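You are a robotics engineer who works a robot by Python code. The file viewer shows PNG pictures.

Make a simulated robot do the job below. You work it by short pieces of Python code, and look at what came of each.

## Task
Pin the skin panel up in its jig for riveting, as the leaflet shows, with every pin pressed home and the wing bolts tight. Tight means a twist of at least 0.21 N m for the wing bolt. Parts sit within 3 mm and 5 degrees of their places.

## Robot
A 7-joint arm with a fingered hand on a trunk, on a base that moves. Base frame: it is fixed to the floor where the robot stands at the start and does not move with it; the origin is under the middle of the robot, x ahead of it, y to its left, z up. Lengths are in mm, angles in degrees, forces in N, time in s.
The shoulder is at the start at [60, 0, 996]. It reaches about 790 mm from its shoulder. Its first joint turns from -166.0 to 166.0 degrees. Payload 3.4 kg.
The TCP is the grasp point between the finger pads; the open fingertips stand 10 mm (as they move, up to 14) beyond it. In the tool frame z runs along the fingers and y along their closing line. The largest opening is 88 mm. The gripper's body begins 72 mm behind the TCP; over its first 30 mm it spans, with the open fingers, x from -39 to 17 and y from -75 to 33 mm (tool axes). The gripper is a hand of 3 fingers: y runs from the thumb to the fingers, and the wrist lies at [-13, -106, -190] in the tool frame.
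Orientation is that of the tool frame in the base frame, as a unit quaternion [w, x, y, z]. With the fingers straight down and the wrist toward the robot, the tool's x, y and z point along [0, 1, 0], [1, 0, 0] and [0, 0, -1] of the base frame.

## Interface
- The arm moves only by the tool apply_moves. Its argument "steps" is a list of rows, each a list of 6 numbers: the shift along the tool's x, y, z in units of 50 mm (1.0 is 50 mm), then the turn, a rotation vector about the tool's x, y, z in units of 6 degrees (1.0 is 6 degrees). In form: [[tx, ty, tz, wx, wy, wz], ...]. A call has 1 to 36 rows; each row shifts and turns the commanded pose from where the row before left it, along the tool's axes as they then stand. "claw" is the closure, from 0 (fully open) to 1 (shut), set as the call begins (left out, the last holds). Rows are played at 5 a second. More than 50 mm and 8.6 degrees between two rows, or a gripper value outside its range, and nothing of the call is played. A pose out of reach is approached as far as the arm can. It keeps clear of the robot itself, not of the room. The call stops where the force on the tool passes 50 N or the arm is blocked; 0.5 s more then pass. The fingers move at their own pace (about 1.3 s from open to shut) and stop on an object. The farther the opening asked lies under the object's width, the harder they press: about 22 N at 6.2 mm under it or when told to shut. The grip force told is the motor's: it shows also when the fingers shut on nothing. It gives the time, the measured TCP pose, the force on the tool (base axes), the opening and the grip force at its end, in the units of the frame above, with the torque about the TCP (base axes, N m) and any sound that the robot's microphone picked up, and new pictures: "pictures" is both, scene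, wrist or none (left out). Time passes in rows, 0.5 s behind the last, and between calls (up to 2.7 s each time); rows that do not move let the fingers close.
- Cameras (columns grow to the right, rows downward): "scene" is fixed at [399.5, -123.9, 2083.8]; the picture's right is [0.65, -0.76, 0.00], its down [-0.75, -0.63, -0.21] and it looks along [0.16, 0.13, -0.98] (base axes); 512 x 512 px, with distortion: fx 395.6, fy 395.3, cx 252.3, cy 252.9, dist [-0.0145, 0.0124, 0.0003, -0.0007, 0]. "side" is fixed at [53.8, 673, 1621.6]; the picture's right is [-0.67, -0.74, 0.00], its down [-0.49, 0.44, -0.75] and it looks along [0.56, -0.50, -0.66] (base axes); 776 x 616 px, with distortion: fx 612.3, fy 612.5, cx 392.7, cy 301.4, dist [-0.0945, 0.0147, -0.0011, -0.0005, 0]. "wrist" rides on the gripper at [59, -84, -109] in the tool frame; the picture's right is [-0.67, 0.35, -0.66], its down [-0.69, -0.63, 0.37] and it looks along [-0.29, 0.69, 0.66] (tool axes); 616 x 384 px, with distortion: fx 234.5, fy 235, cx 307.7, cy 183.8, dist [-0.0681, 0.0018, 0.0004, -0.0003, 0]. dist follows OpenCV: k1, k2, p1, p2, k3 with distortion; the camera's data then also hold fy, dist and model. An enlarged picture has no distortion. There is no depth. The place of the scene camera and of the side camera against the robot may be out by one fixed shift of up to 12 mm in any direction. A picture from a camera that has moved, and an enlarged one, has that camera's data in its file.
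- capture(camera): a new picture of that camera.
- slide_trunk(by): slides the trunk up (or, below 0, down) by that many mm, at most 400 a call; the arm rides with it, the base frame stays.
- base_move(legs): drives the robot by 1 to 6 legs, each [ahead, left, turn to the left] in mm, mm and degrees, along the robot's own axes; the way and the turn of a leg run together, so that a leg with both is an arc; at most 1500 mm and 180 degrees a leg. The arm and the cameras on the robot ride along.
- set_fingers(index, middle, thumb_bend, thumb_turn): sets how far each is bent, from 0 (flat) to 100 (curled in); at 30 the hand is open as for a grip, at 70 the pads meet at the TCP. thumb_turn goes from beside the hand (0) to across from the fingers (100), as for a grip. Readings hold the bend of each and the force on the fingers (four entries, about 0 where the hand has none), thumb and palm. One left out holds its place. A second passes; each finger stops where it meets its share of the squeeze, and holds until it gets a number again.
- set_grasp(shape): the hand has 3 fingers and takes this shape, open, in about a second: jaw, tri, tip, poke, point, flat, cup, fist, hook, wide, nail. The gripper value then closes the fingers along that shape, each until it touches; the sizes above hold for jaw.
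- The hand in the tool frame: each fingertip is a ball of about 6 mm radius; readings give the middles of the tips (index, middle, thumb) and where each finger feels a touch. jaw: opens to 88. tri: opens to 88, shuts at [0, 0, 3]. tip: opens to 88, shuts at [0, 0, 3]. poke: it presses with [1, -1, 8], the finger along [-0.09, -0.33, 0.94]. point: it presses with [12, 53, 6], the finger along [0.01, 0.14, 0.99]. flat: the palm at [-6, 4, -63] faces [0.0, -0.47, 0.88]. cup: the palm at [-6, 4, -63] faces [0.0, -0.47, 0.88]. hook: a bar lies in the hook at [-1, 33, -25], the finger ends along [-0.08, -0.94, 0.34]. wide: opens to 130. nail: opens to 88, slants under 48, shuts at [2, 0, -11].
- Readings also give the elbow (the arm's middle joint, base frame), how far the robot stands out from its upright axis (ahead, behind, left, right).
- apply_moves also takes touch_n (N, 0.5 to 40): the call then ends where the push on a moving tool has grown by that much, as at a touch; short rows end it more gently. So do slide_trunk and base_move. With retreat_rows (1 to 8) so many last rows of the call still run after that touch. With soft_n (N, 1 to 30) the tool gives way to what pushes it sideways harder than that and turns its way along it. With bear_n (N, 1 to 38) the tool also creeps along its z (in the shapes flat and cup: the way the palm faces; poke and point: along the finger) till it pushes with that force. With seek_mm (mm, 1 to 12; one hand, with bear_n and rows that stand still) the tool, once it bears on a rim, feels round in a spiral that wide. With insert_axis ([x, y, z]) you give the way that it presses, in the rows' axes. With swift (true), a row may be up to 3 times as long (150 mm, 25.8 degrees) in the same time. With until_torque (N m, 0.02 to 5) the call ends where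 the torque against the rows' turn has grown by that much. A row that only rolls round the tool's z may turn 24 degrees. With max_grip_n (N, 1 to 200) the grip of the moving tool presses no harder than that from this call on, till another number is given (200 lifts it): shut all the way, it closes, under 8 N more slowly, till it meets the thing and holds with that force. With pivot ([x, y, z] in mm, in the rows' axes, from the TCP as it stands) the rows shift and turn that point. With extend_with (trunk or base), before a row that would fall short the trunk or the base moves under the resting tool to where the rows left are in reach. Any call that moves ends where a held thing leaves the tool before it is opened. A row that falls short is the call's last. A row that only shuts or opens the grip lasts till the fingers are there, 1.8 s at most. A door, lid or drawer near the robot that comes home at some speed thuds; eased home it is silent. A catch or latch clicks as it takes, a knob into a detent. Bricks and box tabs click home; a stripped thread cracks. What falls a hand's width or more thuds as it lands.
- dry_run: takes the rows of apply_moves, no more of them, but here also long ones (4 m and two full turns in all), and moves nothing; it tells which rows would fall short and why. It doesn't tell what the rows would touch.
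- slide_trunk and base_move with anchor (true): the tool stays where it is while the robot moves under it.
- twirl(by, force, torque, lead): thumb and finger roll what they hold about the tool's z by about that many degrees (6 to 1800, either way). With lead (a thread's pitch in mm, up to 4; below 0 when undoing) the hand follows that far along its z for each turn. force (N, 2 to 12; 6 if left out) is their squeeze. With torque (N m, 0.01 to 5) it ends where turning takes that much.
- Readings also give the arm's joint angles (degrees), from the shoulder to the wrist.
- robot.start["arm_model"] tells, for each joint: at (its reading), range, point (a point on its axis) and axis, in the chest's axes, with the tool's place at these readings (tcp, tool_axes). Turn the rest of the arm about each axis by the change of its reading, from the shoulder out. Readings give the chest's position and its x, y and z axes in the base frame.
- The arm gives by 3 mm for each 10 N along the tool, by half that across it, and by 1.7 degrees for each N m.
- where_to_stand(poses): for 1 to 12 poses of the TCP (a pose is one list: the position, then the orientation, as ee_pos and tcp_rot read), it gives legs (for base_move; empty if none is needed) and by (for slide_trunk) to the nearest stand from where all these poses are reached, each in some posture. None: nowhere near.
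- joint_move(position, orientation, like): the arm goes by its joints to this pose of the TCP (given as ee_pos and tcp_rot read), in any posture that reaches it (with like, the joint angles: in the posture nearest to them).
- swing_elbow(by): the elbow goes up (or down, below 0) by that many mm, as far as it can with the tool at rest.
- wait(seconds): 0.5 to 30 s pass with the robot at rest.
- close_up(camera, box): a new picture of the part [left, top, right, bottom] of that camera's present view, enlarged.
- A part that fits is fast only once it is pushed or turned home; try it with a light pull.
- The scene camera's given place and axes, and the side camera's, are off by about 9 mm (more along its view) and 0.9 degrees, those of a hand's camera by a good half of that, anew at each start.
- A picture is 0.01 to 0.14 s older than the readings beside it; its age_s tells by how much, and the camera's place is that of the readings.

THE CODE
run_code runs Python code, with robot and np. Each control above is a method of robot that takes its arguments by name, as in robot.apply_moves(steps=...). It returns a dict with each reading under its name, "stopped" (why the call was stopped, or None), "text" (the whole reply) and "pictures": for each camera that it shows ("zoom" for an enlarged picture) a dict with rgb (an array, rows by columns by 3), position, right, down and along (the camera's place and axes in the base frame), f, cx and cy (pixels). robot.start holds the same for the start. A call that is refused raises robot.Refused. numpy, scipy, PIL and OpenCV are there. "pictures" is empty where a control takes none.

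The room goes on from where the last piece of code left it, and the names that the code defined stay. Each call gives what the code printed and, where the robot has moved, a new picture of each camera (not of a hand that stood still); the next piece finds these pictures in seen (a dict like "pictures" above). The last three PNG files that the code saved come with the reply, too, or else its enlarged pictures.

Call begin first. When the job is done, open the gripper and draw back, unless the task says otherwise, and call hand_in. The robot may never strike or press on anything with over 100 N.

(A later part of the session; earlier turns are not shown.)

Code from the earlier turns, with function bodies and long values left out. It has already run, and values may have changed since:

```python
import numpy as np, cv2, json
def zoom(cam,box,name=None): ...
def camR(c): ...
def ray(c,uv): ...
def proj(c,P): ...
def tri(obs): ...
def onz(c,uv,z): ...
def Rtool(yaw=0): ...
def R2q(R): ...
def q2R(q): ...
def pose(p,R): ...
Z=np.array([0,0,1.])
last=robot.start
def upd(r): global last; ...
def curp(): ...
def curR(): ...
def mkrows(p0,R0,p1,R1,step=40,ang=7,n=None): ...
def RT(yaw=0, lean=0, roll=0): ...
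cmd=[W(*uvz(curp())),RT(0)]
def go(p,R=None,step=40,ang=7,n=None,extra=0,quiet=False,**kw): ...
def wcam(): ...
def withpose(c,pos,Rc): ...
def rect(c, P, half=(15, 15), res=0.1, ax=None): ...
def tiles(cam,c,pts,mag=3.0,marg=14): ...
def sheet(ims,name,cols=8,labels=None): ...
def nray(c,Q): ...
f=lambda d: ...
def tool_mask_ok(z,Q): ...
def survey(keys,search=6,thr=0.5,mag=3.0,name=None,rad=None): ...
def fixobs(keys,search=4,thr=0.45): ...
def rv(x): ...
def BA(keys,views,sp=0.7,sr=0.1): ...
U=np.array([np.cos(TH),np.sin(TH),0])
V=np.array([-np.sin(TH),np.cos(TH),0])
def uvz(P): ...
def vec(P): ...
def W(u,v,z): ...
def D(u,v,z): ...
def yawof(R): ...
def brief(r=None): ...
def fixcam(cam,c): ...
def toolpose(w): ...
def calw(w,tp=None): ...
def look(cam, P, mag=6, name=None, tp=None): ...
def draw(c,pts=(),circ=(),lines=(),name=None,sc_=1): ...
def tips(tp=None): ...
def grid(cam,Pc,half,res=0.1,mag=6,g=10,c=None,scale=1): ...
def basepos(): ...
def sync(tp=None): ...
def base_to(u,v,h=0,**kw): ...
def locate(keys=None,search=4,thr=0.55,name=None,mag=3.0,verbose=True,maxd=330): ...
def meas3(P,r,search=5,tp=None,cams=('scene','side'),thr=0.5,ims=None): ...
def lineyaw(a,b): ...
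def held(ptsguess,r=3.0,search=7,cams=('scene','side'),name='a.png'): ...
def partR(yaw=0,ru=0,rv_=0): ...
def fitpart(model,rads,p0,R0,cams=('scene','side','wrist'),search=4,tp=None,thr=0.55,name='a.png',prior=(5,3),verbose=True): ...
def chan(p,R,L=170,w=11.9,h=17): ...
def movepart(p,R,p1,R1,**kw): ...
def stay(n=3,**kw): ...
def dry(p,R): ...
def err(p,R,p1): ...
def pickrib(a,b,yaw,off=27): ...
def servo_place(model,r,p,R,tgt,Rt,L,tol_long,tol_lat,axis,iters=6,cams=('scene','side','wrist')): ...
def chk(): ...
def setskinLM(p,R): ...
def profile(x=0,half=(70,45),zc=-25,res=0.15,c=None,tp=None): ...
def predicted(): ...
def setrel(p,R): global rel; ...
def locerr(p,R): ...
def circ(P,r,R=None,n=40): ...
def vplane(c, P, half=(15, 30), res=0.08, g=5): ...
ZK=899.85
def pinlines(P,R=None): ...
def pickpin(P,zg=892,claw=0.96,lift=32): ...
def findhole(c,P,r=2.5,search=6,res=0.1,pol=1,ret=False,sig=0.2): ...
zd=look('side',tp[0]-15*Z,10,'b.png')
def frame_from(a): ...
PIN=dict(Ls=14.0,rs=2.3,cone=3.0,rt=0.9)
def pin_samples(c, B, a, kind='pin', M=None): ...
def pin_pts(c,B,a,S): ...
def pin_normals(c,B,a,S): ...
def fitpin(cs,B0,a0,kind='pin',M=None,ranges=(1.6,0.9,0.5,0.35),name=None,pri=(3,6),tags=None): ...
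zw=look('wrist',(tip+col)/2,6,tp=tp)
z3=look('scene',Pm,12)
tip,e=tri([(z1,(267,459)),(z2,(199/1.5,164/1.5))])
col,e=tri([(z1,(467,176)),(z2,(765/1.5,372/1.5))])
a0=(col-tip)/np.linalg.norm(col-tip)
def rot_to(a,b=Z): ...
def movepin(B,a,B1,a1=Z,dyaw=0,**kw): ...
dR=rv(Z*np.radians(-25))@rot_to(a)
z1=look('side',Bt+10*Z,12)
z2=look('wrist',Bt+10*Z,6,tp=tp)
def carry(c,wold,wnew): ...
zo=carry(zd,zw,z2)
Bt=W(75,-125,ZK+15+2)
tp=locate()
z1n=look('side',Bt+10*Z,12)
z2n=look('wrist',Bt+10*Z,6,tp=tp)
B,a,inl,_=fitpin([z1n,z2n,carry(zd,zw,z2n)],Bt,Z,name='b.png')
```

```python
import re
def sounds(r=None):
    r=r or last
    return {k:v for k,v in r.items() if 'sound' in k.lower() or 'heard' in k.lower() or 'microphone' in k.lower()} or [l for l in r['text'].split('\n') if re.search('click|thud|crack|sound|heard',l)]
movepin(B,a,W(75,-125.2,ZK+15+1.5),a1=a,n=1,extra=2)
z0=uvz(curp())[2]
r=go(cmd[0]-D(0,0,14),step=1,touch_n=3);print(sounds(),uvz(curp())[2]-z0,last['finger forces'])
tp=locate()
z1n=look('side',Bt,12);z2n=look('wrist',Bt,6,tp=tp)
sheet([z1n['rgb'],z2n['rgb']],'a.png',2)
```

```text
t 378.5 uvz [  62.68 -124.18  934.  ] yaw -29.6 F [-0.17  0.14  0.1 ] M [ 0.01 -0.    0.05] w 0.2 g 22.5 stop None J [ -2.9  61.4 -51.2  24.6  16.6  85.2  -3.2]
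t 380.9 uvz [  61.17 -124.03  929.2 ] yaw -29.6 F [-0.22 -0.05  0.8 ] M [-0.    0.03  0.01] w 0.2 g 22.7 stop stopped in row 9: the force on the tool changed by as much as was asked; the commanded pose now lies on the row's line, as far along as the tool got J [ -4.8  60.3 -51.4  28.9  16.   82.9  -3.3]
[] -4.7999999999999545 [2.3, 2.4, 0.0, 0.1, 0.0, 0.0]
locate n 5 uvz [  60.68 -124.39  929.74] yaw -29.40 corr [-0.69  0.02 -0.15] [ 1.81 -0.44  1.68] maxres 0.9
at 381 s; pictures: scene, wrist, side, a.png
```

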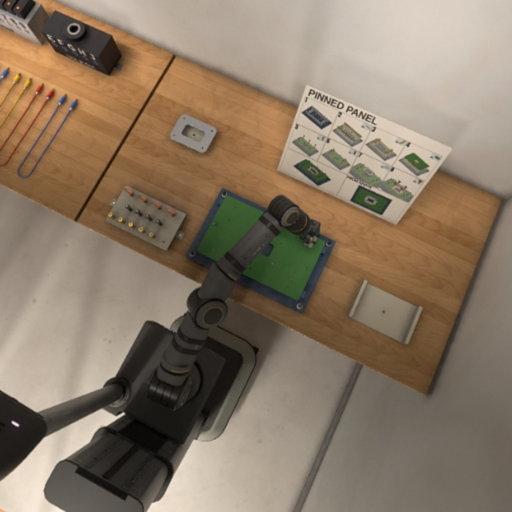

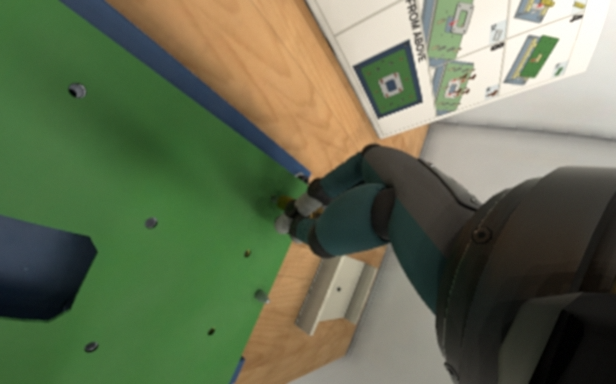

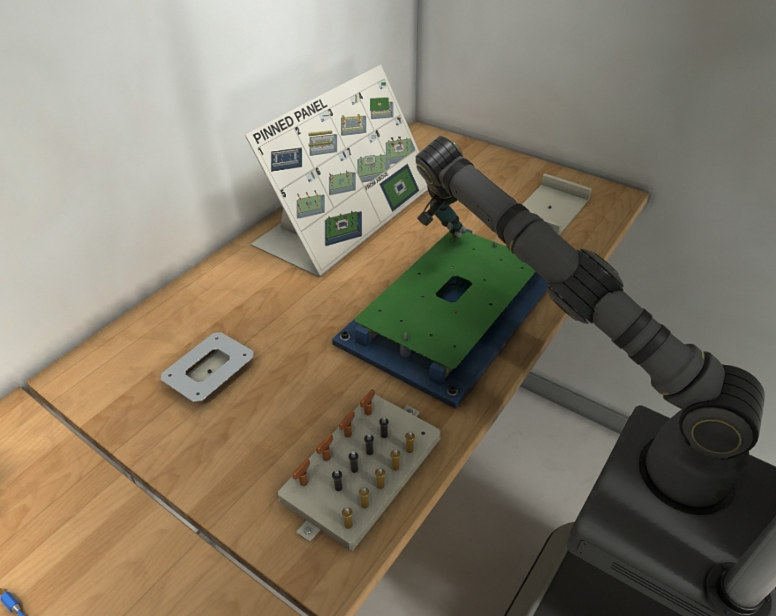

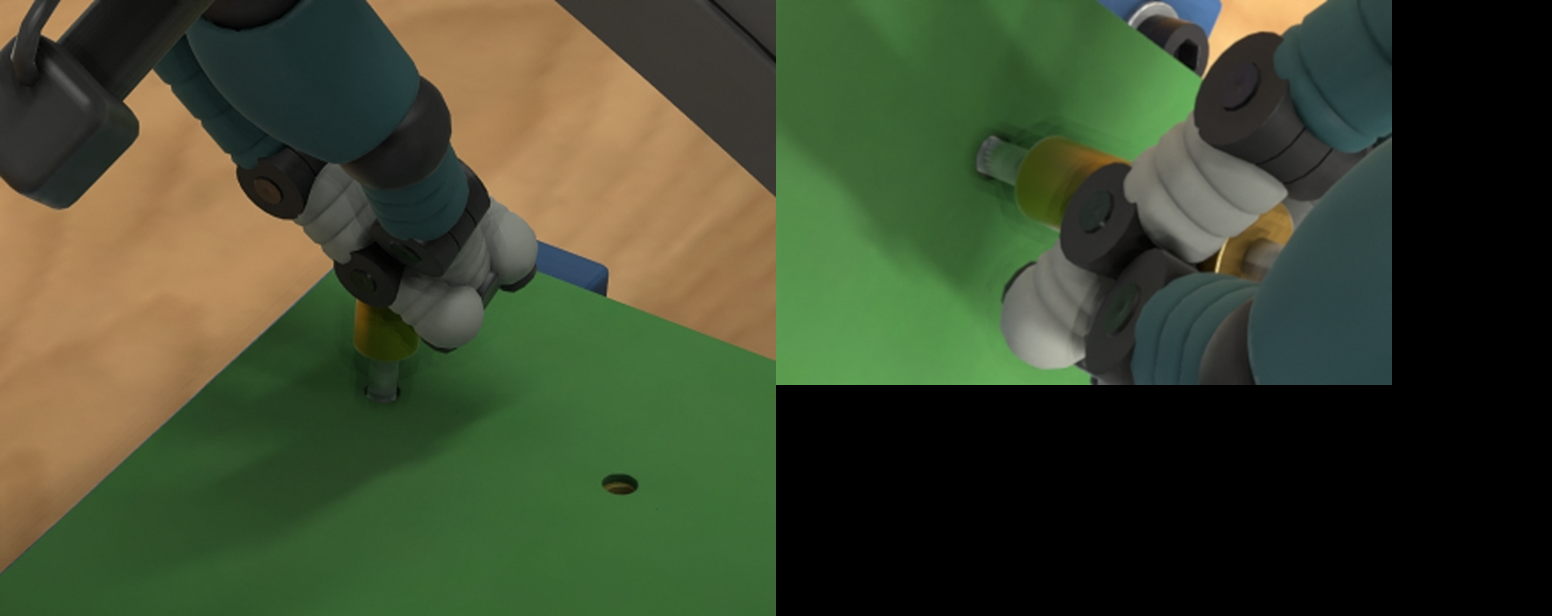

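```python
B,a,inl,_=fitpin([z1n,z2n],W(75,-125,ZK+10.5),Z,name='a.png',pri=(1,3));print(uvz(B),vec(a),inl)
for i in range(6):
    r=go(cmd[0]-D(0,0,1.2),n=2,extra=2);print('   ',sounds(),last['finger forces'])
    if last['ft_force'][2]>7 or r['stopped']: break
tp=locate()
z1n=look('side',Bt,12);z2n=look('wrist',Bt,6,tp=tp)
sheet([z1n['rgb'],z2n['rgb']],'b.png',2)
```

```text
[  75.08 -125.27  910.29] [0.01 0.   1.  ] [35, 35]
t 381.7 uvz [  61.26 -123.64  929.1 ] yaw -29.6 F [-0.54  0.33  0.3 ] M [-0.02 -0.01  0.03] w 0.2 g 21.9 stop None J [ -4.9  60.3 -51.4  29.   16.   82.8  -3.3]
    [] [2.2, 2.3, 0.1, 0.0, 0.0, 0.0]
t 382.7 uvz [  61.09 -123.5   928.4 ] yaw -29.6 F [-0.07  0.12  3.3 ] M [-0.   -0.02 -0.02] w 0.2 g 21.7 stop None J [ -5.4  60.  -51.5  30.2  15.9  82.2  -3.4]
    [] [1.9, 2.3, 0.0, 0.1, 0.1, 0.1]
t 383.5 uvz [  60.5  -122.95  927.6 ] yaw -29.6 F [-0.66  0.67  2.6 ] M [-0.02 -0.01  0.  ] w 0.2 g 22.6 stop None J [ -5.5  60.  -51.5  30.4  15.9  82.   -3.3]
    [] [1.0, 2.4, 0.0, 0.0, 0.0, 0.1]
t 384.7 uvz [  60.21 -124.63  926.6 ] yaw -29.6 F [-0.61  0.04  2.5 ] M [ 0.   -0.03 -0.01] w 0.2 g 21.6 stop None J [ -5.6  60.  -51.5  30.5  15.9  81.9  -3.3]
    [] [0.0, 2.4, 0.0, 0.1, 0.0, 0.0]
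t 386.6 uvz [  62.59 -124.98  924.7 ] yaw -29.6 F [ 0.54 -0.33  1.  ] M [0.   0.   0.01] w 0.2 g 21.7 stop None J [ -5.8  59.9 -51.5  31.2  15.8  81.4  -3.3]
    [] [0.0, 2.1, 0.1, 0.0, 0.0, 0.1]
t 387.4 uvz [  61.3  -124.78  923.6 ] yaw -29.6 F [ 0.97 -0.23  1.1 ] M [ 0.01 -0.02 -0.04] w 0.2 g 22.1 stop None J [ -6.1  59.8 -51.5  31.9  15.7  80.9  -3.3]
    [] [0.0, 1.6, 0.1, 0.0, 0.0, 0.1]
locate n 6 uvz [  60.68 -124.76  923.1 ] yaw -29.40 corr [ 0.26  0.13 -0.77] [ 2.13 -2.1   1.78] maxres 1.0
at 387 s; pictures: scene, wrist, side, a.png, b.png
```

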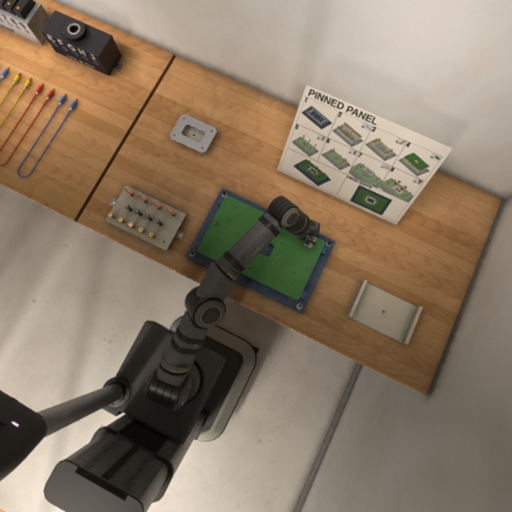

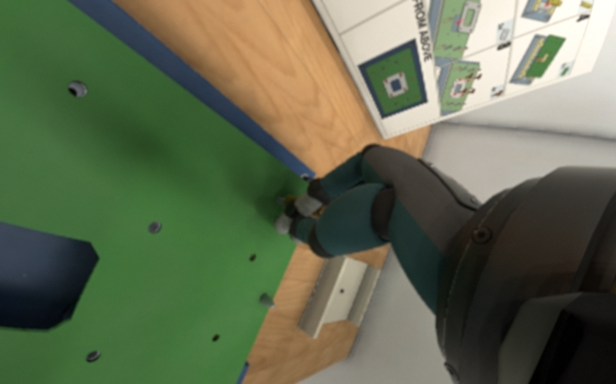

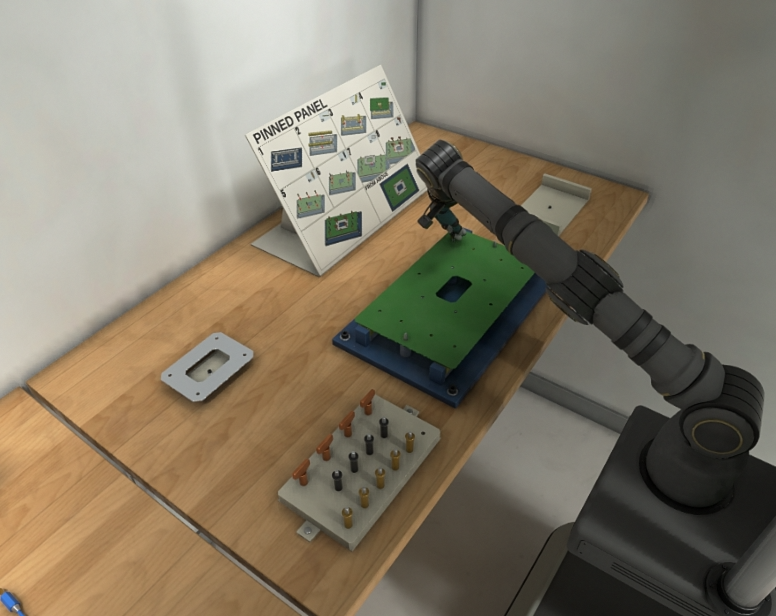

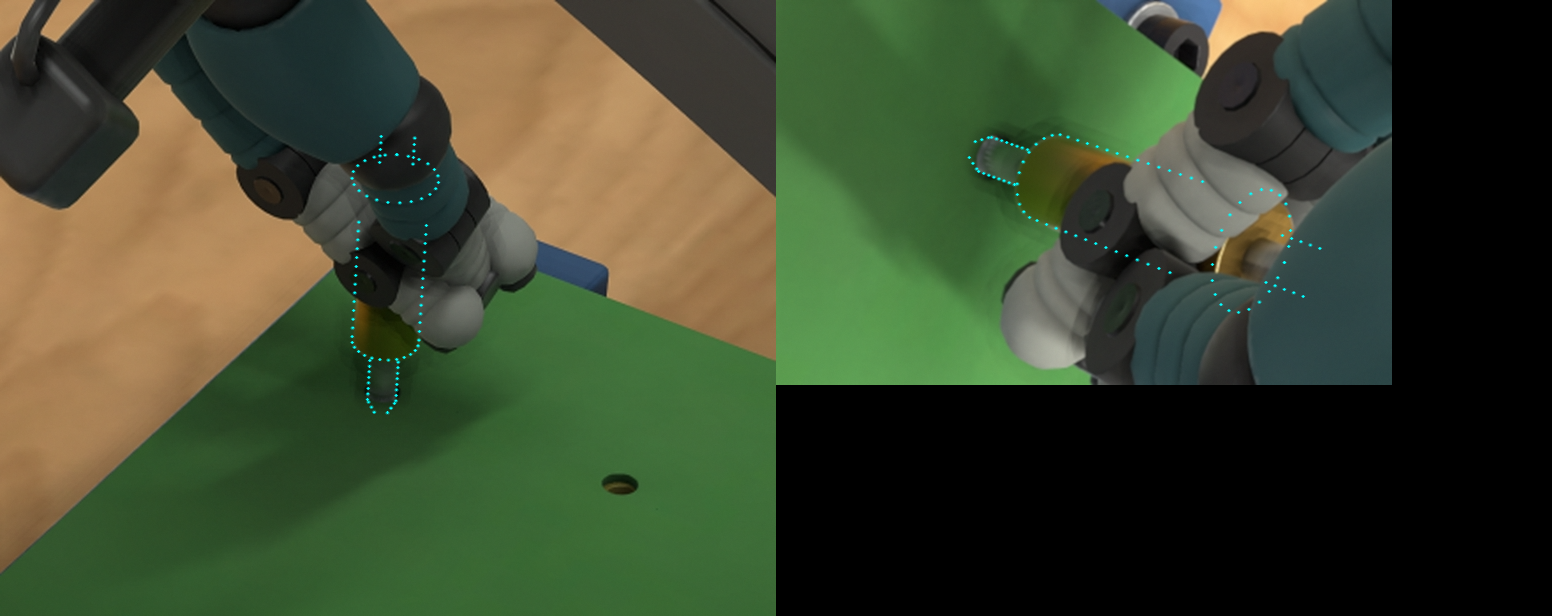

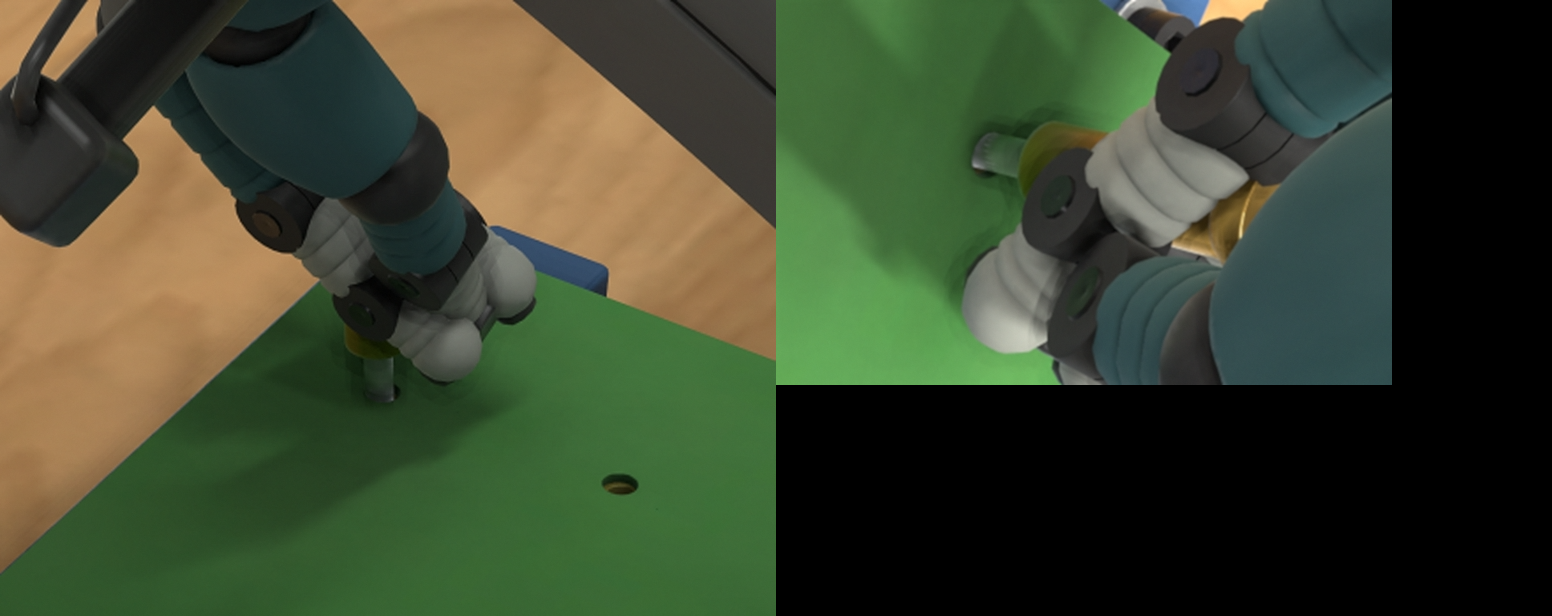

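```python
z1n=look('side',W(75,-125,925),14);z2n=look('wrist',W(75,-125,925),5,tp=tp);z3n=look('scene',W(75,-125,935),12)
a0=Z+0.08*U+0.03*V
B,a,inl,outs=fitpin([z1n,z2n,z3n],W(75.5,-125,910.3),a0,pri=(1,4));print(uvz(B),vec(a),inl,uvz(B-15*a))
sheet(outs,'a.png',3)
sheet([z1n['rgb'],z3n['rgb']],'b.png',2)
print([uvz(t) for t in tips(tp)],last['finger forces'],last['text'])
```

```text
[  76.34 -125.13  909.86] [0.1  0.01 1.  ] [30, 34, 45] [  74.88 -125.23  894.93]
[array([  60.53, -118.47,  918.62]), array([  58.57, -132.09,  925.62]), array([  63.73, -125.62,  922.87])] [0.0, 1.6, 0.1, 0.0, 0.0, 0.1] clock: 387.4
ee_pos: [697.2, -76.9, 923.6]
tcp_rot: [0.031, 0.74, 0.604, -0.293]
ft_force: [1.0, 0.0, 1.1]
mean force: [-0.19, 0.58, 1.73]
moment: [0.02, -0.02, -0.04]
grip_width: 0.2
grasp_force: 22.1
shape: tri
bend: [72.0, 72.0, 77.0, 100.0]
finger forces: [0.0, 1.6, 0.1, 0.0, 0.0, 0.1]
fingertips: [[7.3, -1.7, 1.9], [-7.9, 0.9, 1.1], [0.3, 3.0, -1.0]]
touch: [-, [-3.3, 15.1, -12.3], -]
joint angles: [-6.1, 59.8, -51.5, 31.9, 15.7, 80.9, -3.3]
elbow: [370.9, 23.3, 1051.8]
joints allow a turn about the tool's z of: [20.0, -10.0]
trunk travel left (down, up): [-410.0, 180.0]
robot x, y, heading: [78.2, -43.3, 13.0]
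stands out: [659.0, 276.0, 279.0, 263.0]
chest position: [78.7, -40.9, 936.9]
chest axes: [[0.9748, 0.2231, 0.0], [-0.2231, 0.9748, -0.0005], [-0.0001, 0.0005, 1.0]]
at 387 s; pictures: b.png
```

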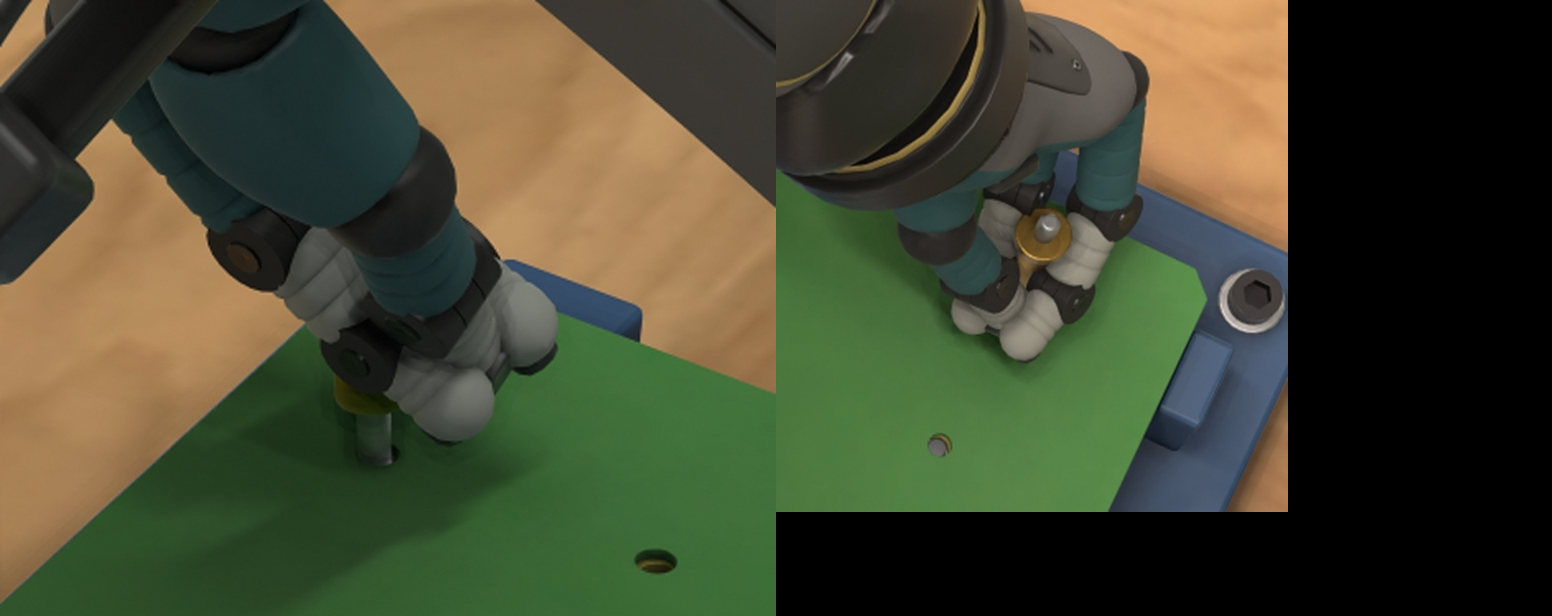

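```python
print('pin in tool',tp[1].T@(B-tp[0]),tp[1].T@a)
ims=[]
for kw in (dict(middle=66),dict(middle=56),dict(middle=40,thumb_bend=50)):
    r=upd(robot.set_fingers(**kw));print(kw,r['bend'],r['finger forces'],r['fingertips'],vec(r['ft_force']))
    ims.append(look('scene',W(75,-125,935),12)['rgb'])
    if max(r['finger forces'])>4: break
sheet(ims,'a.png',3)
look('side',W(75,-125,925),12,'b.png');
```

```text
pin in tool [10.54 17.2   3.66] [-0.43 -0.23 -0.87]
{'middle': 66} [72.0, 68.0, 78.0, 100.0] [0.0, 0.1, 0.1, 0.0, 0.1, 0.0] [[7.3, -1.7, 1.9], [-8.8, 9.0, 3.2], [0.3, 7.8, -2.6]] [-0.76  0.28  0.1 ]
{'middle': 56} [73.0, 56.0, 81.0, 100.0] [0.0, 0.1, 0.0, 0.0, 0.0, 0.0] [[6.2, -3.2, 1.0], [-8.9, 20.9, 2.6], [-0.9, 12.4, -4.6]] [-1.51  0.15 -0.6 ]
{'middle': 40, 'thumb_bend': 50} [76.0, 40.0, 57.0, 100.0] [0.0, 0.1, 0.1, 0.1, 0.0, 0.1] [[2.8, -10.7, -3.6], [-9.6, 38.5, 4.2], [-5.0, -27.9, 2.6]] [ 0.82  0.01 -0.3 ]
at 391 s; pictures: scene, wrist, side, a.png, b.png
```

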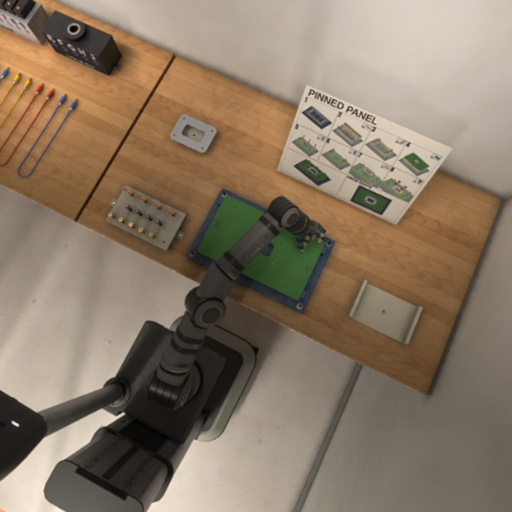

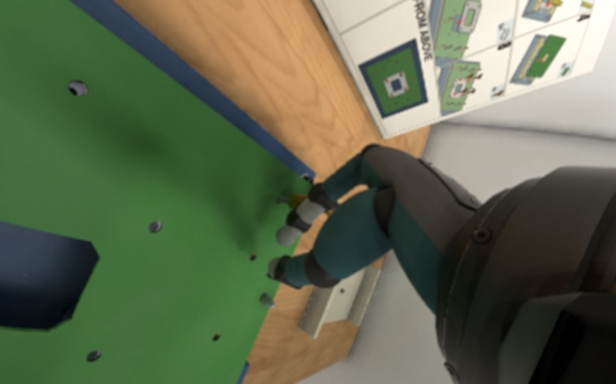

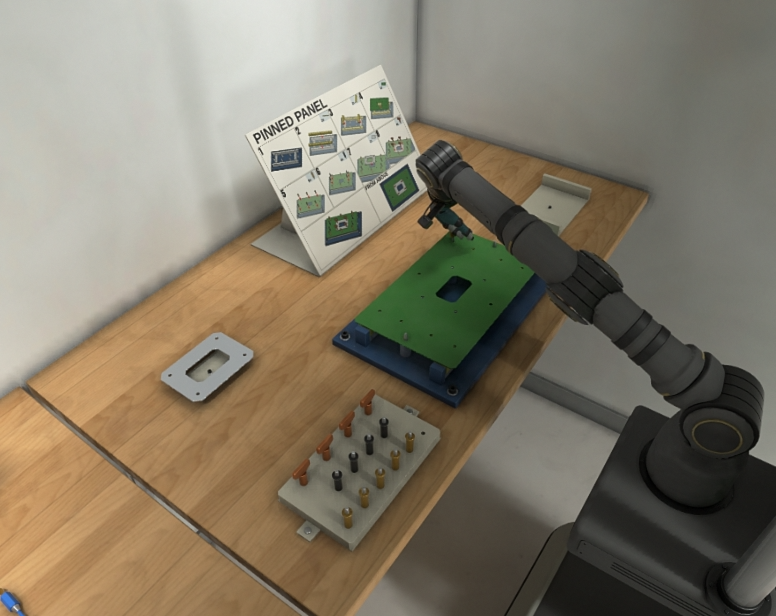

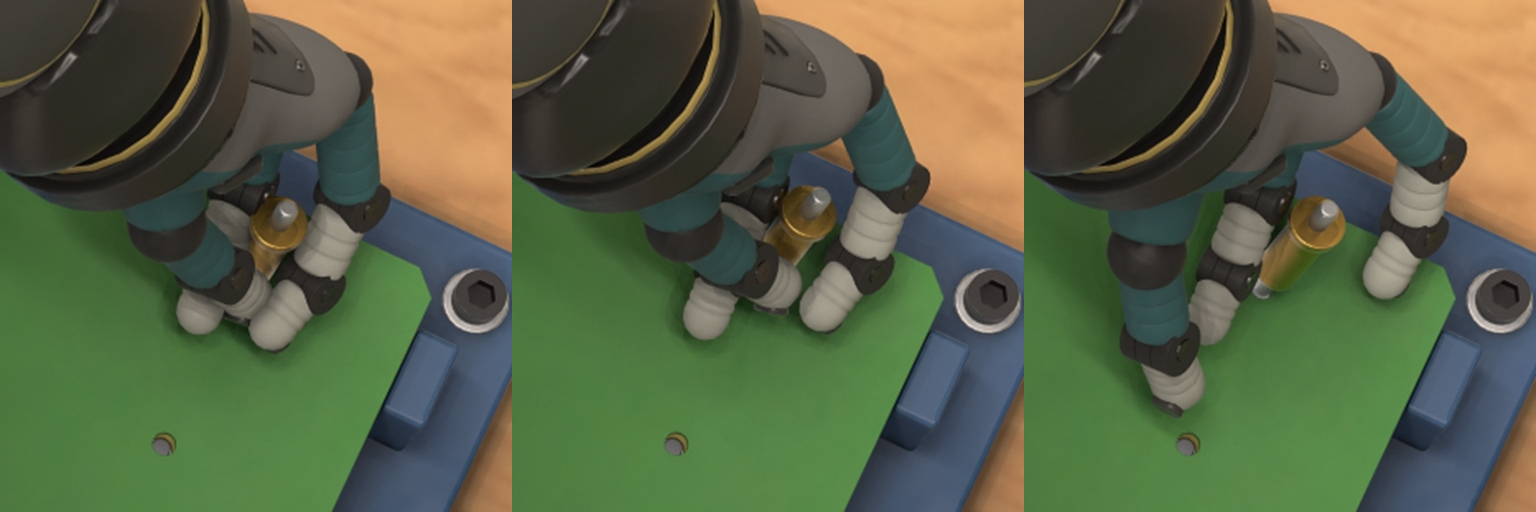

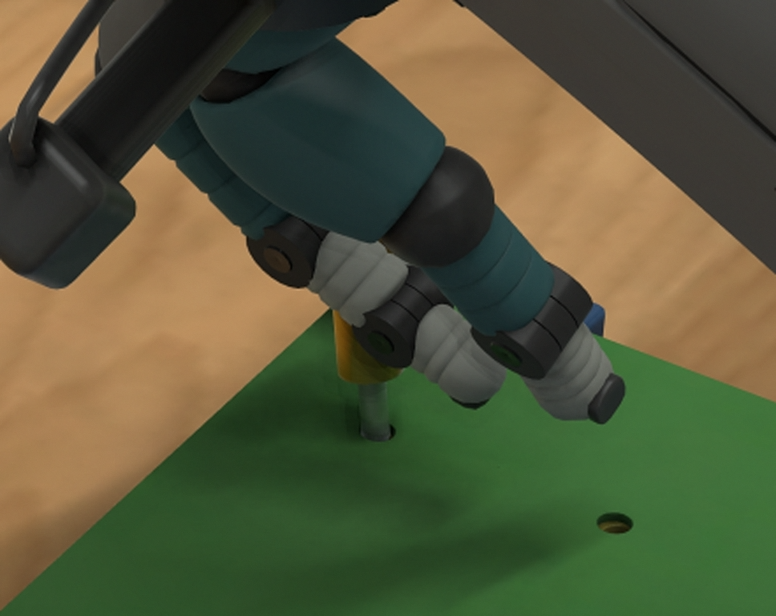

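```python
sync(tp)
go(cmd[0]+D(-8,2,1),step=2,touch_n=2)
go(cmd[0]+D(-30,0,45),step=5,touch_n=2)
upd(robot.set_grasp(shape='tri'))
go(W(30,-125,985),RT(0),step=15,ang=4,claw=0.7,extra=3)
tp=locate()
def pincams(P,tp,scene=True):
    cs=[look('side',P,12),look('wrist',P,5.5,tp=tp)]
    if scene: cs.append(look('scene',P,12))
    return cs
cs=pincams(W(80,-125,925),tp)
B,a,inl,outs=fitpin(cs,W(77.5,-125.3,909.8),Z+0.2*U,pri=(1,4),ranges=(2.5,1.6,0.9,0.5,0.35));print(uvz(B),vec(a),inl,uvz(B-15*a))
sheet(outs,'b.png',3)
```

```text
t 392.0 uvz [  51.79 -122.45  924.1 ] yaw -29.6 F [ 0.08 -0.53  0.4 ] M [ 0.   -0.03 -0.01] w 4.5 g 0.0 stop None J [ -9.8  56.6 -52.3  39.6  14.5  77.8  -4. ]
t 394.7 uvz [  22.42 -122.84  968.  ] yaw -29.6 F [-0.22  0.36  0.5 ] M [-0.01 -0.01 -0.02] w 4.5 g 0.0 stop None J [-14.7  47.8 -54.5  48.3  11.3  78.1  -6.9]
t 398.5 uvz [  31.49 -124.87  984.1 ] yaw -0.1 F [ 0.2  -0.46 -0.1 ] M [ 0.    0.01 -0.02] w 27.8 g 0.0 stop None J [ -1.6  25.  -37.4  73.5  38.6  56.7 -42.2]
locate n 8 uvz [  30.27 -124.76  984.83] yaw -0.16 corr [-1.02  0.45  0.06] [ 0.91  0.68 -0.2 ] maxres 0.4
[  78.1  -126.49  910.92] [ 0.21 -0.1   0.97] [53, 46, 2] [  74.96 -125.06  896.32]
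at 399 s; pictures: scene, wrist, side
```

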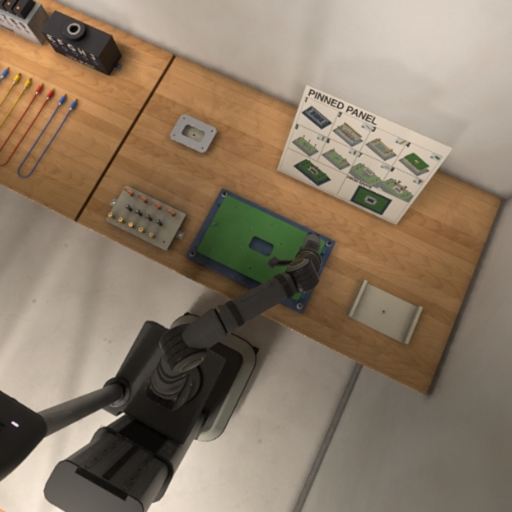

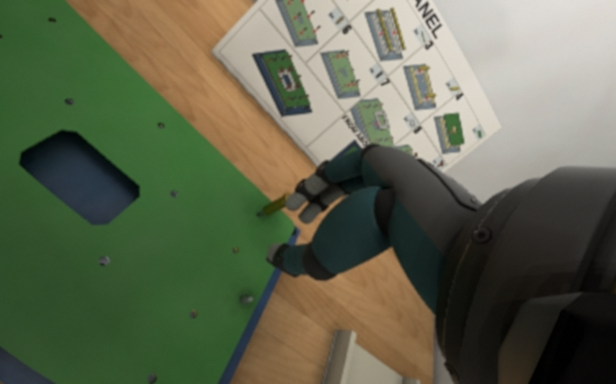

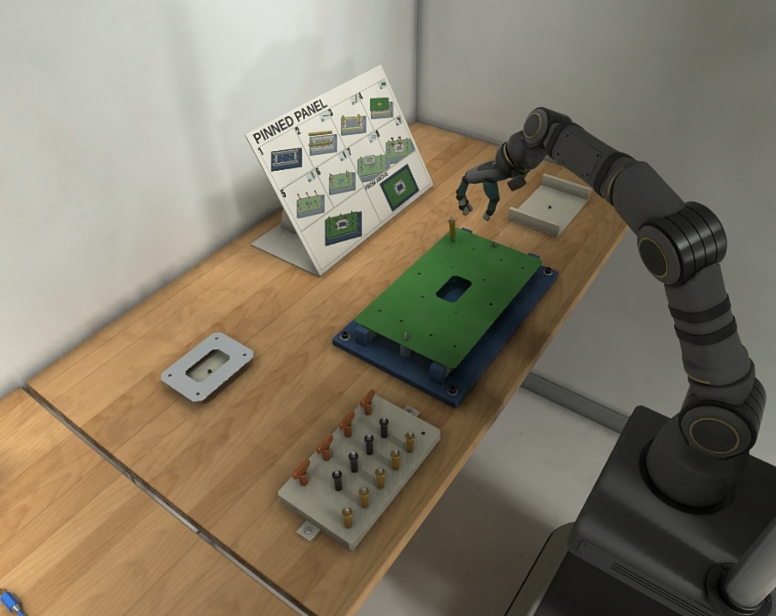

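```python
sheet(outs[:2],'a.png',2)
look('side',W(76,-125,908),24,'b.png')
sync(tp)
Rg=rot_to(Z,a)@RT(0)
G=B+a*21-Rg[:,1]*1.2
go(G+a*42,Rg,step=10,ang=3,extra=2,claw=0.68)
tp=locate();sync(tp)
go(G+a*32,Rg,step=3,extra=1)
go(G,Rg,step=3,touch_n=1.5)
tp=locate();print(tp[1].T@(B+a*21-tp[0]))
sheet([c['rgb'] for c in pincams(W(80,-125,925),tp,False)],'c.png',2)
```

```text
t 400.4 uvz [  77.15 -130.35  974.  ] yaw 0.3 F [-0.47  0.62  0.9 ] M [0.01 0.02 0.02] w 28.7 g 0.1 stop None J [ 15.8  54.4 -33.2  23.   43.7  83.  -26.2]
locate n 7 uvz [  77.29 -130.82  974.78] yaw 0.25 corr [-0.1  -0.17  0.5 ] [-0.06 -0.13  0.67] maxres 1.2
t 401.6 uvz [  77.96 -130.85  970.7 ] yaw 0.3 F [ 0.39 -0.09 -0.9 ] M [-0.01  0.02 -0.02] w 28.7 g 0.0 stop None J [ 17.7  57.8 -33.   16.8  44.4  85.5 -24.2]
t 404.0 uvz [  73.82 -129.67  951.8 ] yaw 0.3 F [ 0.34 -0.29 -0.1 ] M [-0.03  0.01  0.  ] w 28.9 g 0.0 stop stopped in row 10: the force on the tool changed by as much as was asked; the commanded pose now lies on the row's line, as far along as the tool got J [ 11.   49.4 -33.7  37.9  42.5  76.3 -30.9]
locate n 7 uvz [  73.53 -129.35  951.29] yaw 0.29 corr [-0.48  0.42 -0.63] [ 0.08 -0.29 -0.38] maxres 1.4
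[-0.58 12.34 18.05]
at 404 s; pictures: scene, wrist, side, a.png, b.png, c.png
```

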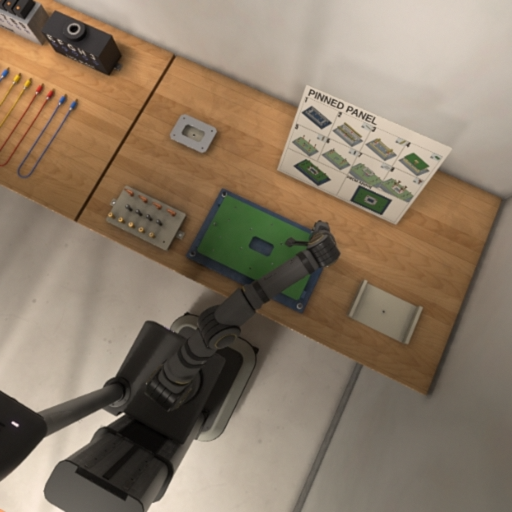

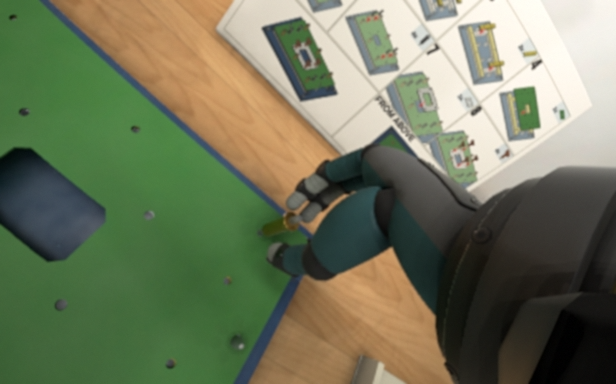

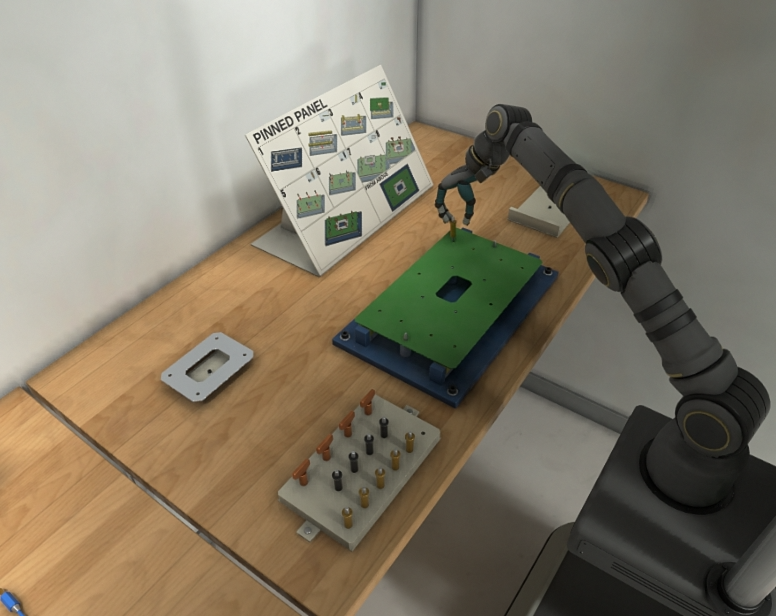

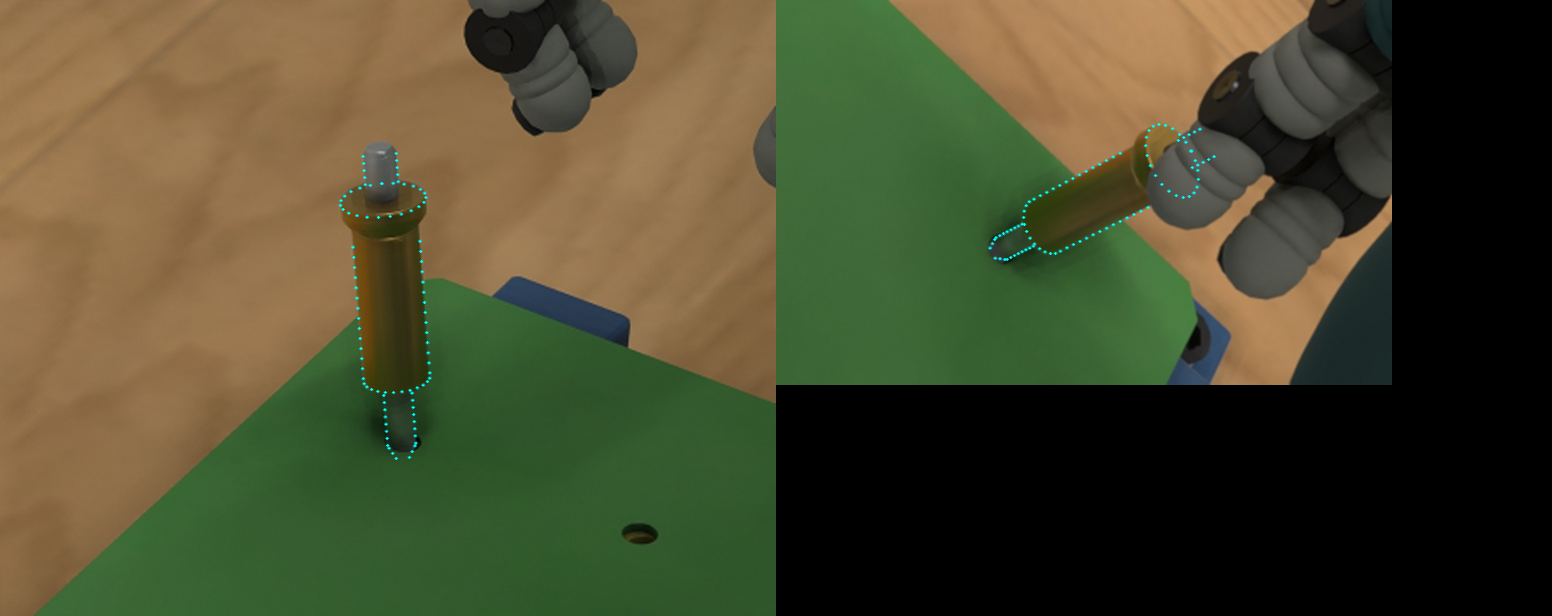

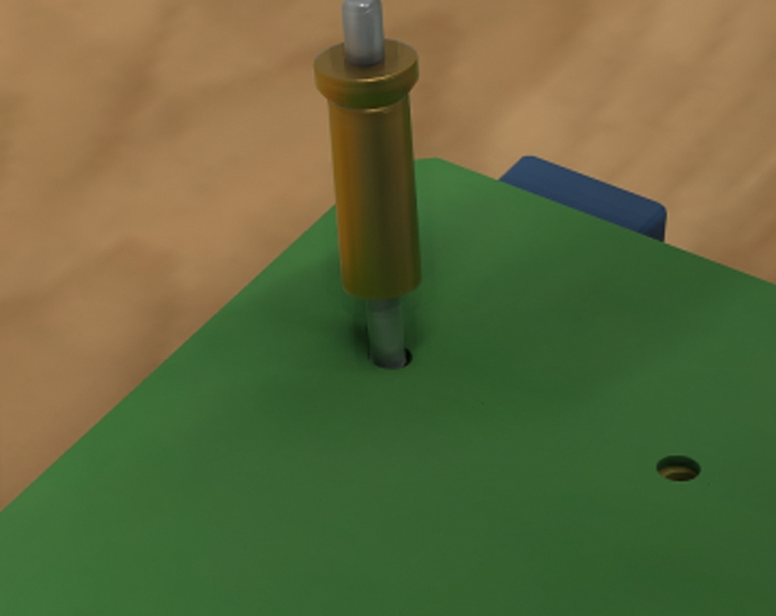

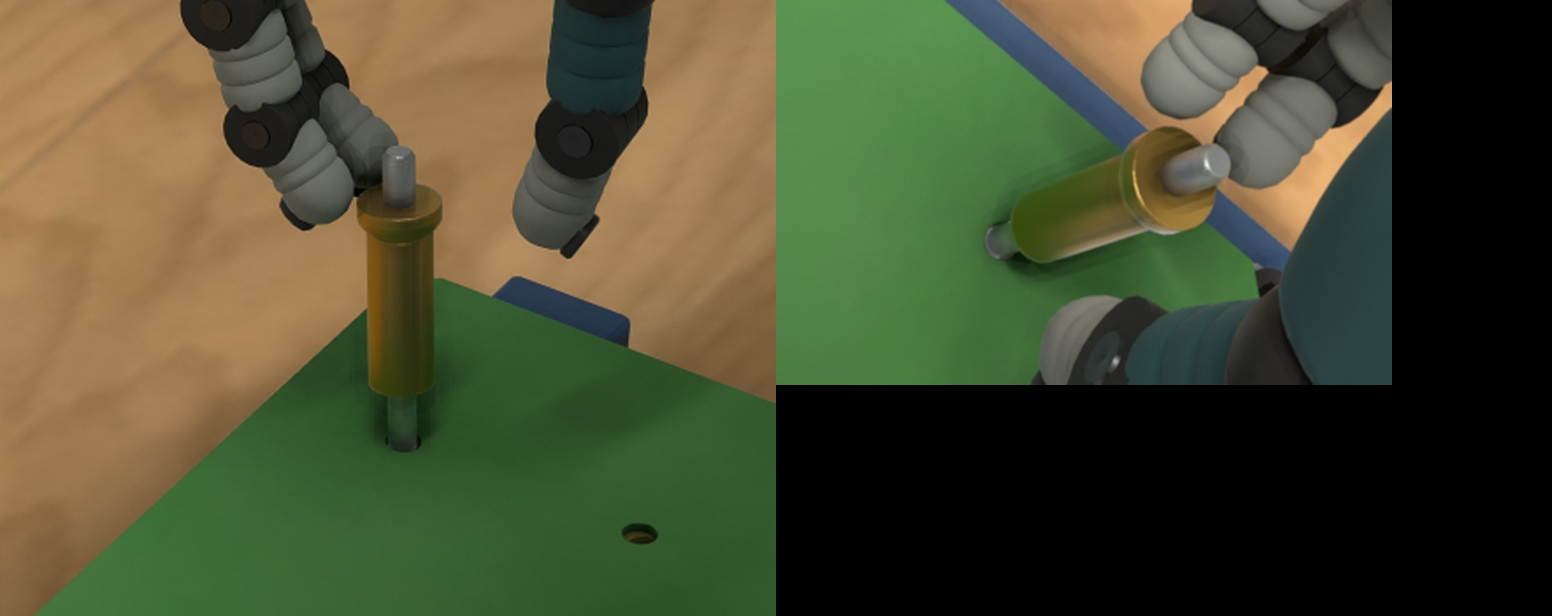

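```python
sync(tp)
go(cmd[0]+D(-1,0,22),step=4,extra=1)
go(W(40,-125,985),RT(0),step=10,ang=3)
base_to(-490,40)
go(W(75,-125,985),RT(0),step=10,extra=3)
tp=locate();sync(tp)
cs=pincams(W(77,-125,925),tp,False)
B,a,inl,outs=fitpin(cs,W(76.5,-126,910.5),Z+0.1*U-0.08*V,pri=(1,5),ranges=(2.5,1.6,0.9,0.5,0.35));print(uvz(B),vec(a),inl,uvz(B-15*a))
sheet(outs,'a.png',2)
```

```text
t 405.9 uvz [  72.36 -129.33  972.8 ] yaw 0.3 F [ 0.44 -0.31 -0.7 ] M [-0.02  0.03  0.02] w 28.9 g 0.0 stop None J [ 14.   51.8 -33.2  28.5  42.7  81.6 -27.6]
t 407.6 uvz [  41.34 -124.92  986.1 ] yaw 0.0 F [-0.26 -0.66  0.8 ] M [ 0.01  0.01 -0.05] w 28.9 g 0.0 stop None J [  0.5  27.1 -35.4  70.3  39.1  57.4 -41.6]
base [-487.9   39.1   -0.3] None
t 409.6 uvz [  75.61 -125.98  984.4 ] yaw 0.0 F [0.36 0.22 0.5 ] M [0.   0.01 0.01] w 28.9 g 0.1 stop None J [ -1.7  24.1 -35.8  74.4  37.5  55.8 -41.2]
locate n 5 uvz [  75.16 -125.64  985.03] yaw 0.07 corr [-0.43  0.65  0.75] [ 0.16 -0.31  0.61] maxres 1.1
[  76.98 -126.32  911.46] [ 0.14 -0.08  0.99] [56, 67] [  74.94 -125.11  896.65]
at 410 s; pictures: scene, wrist, side, a.png
```

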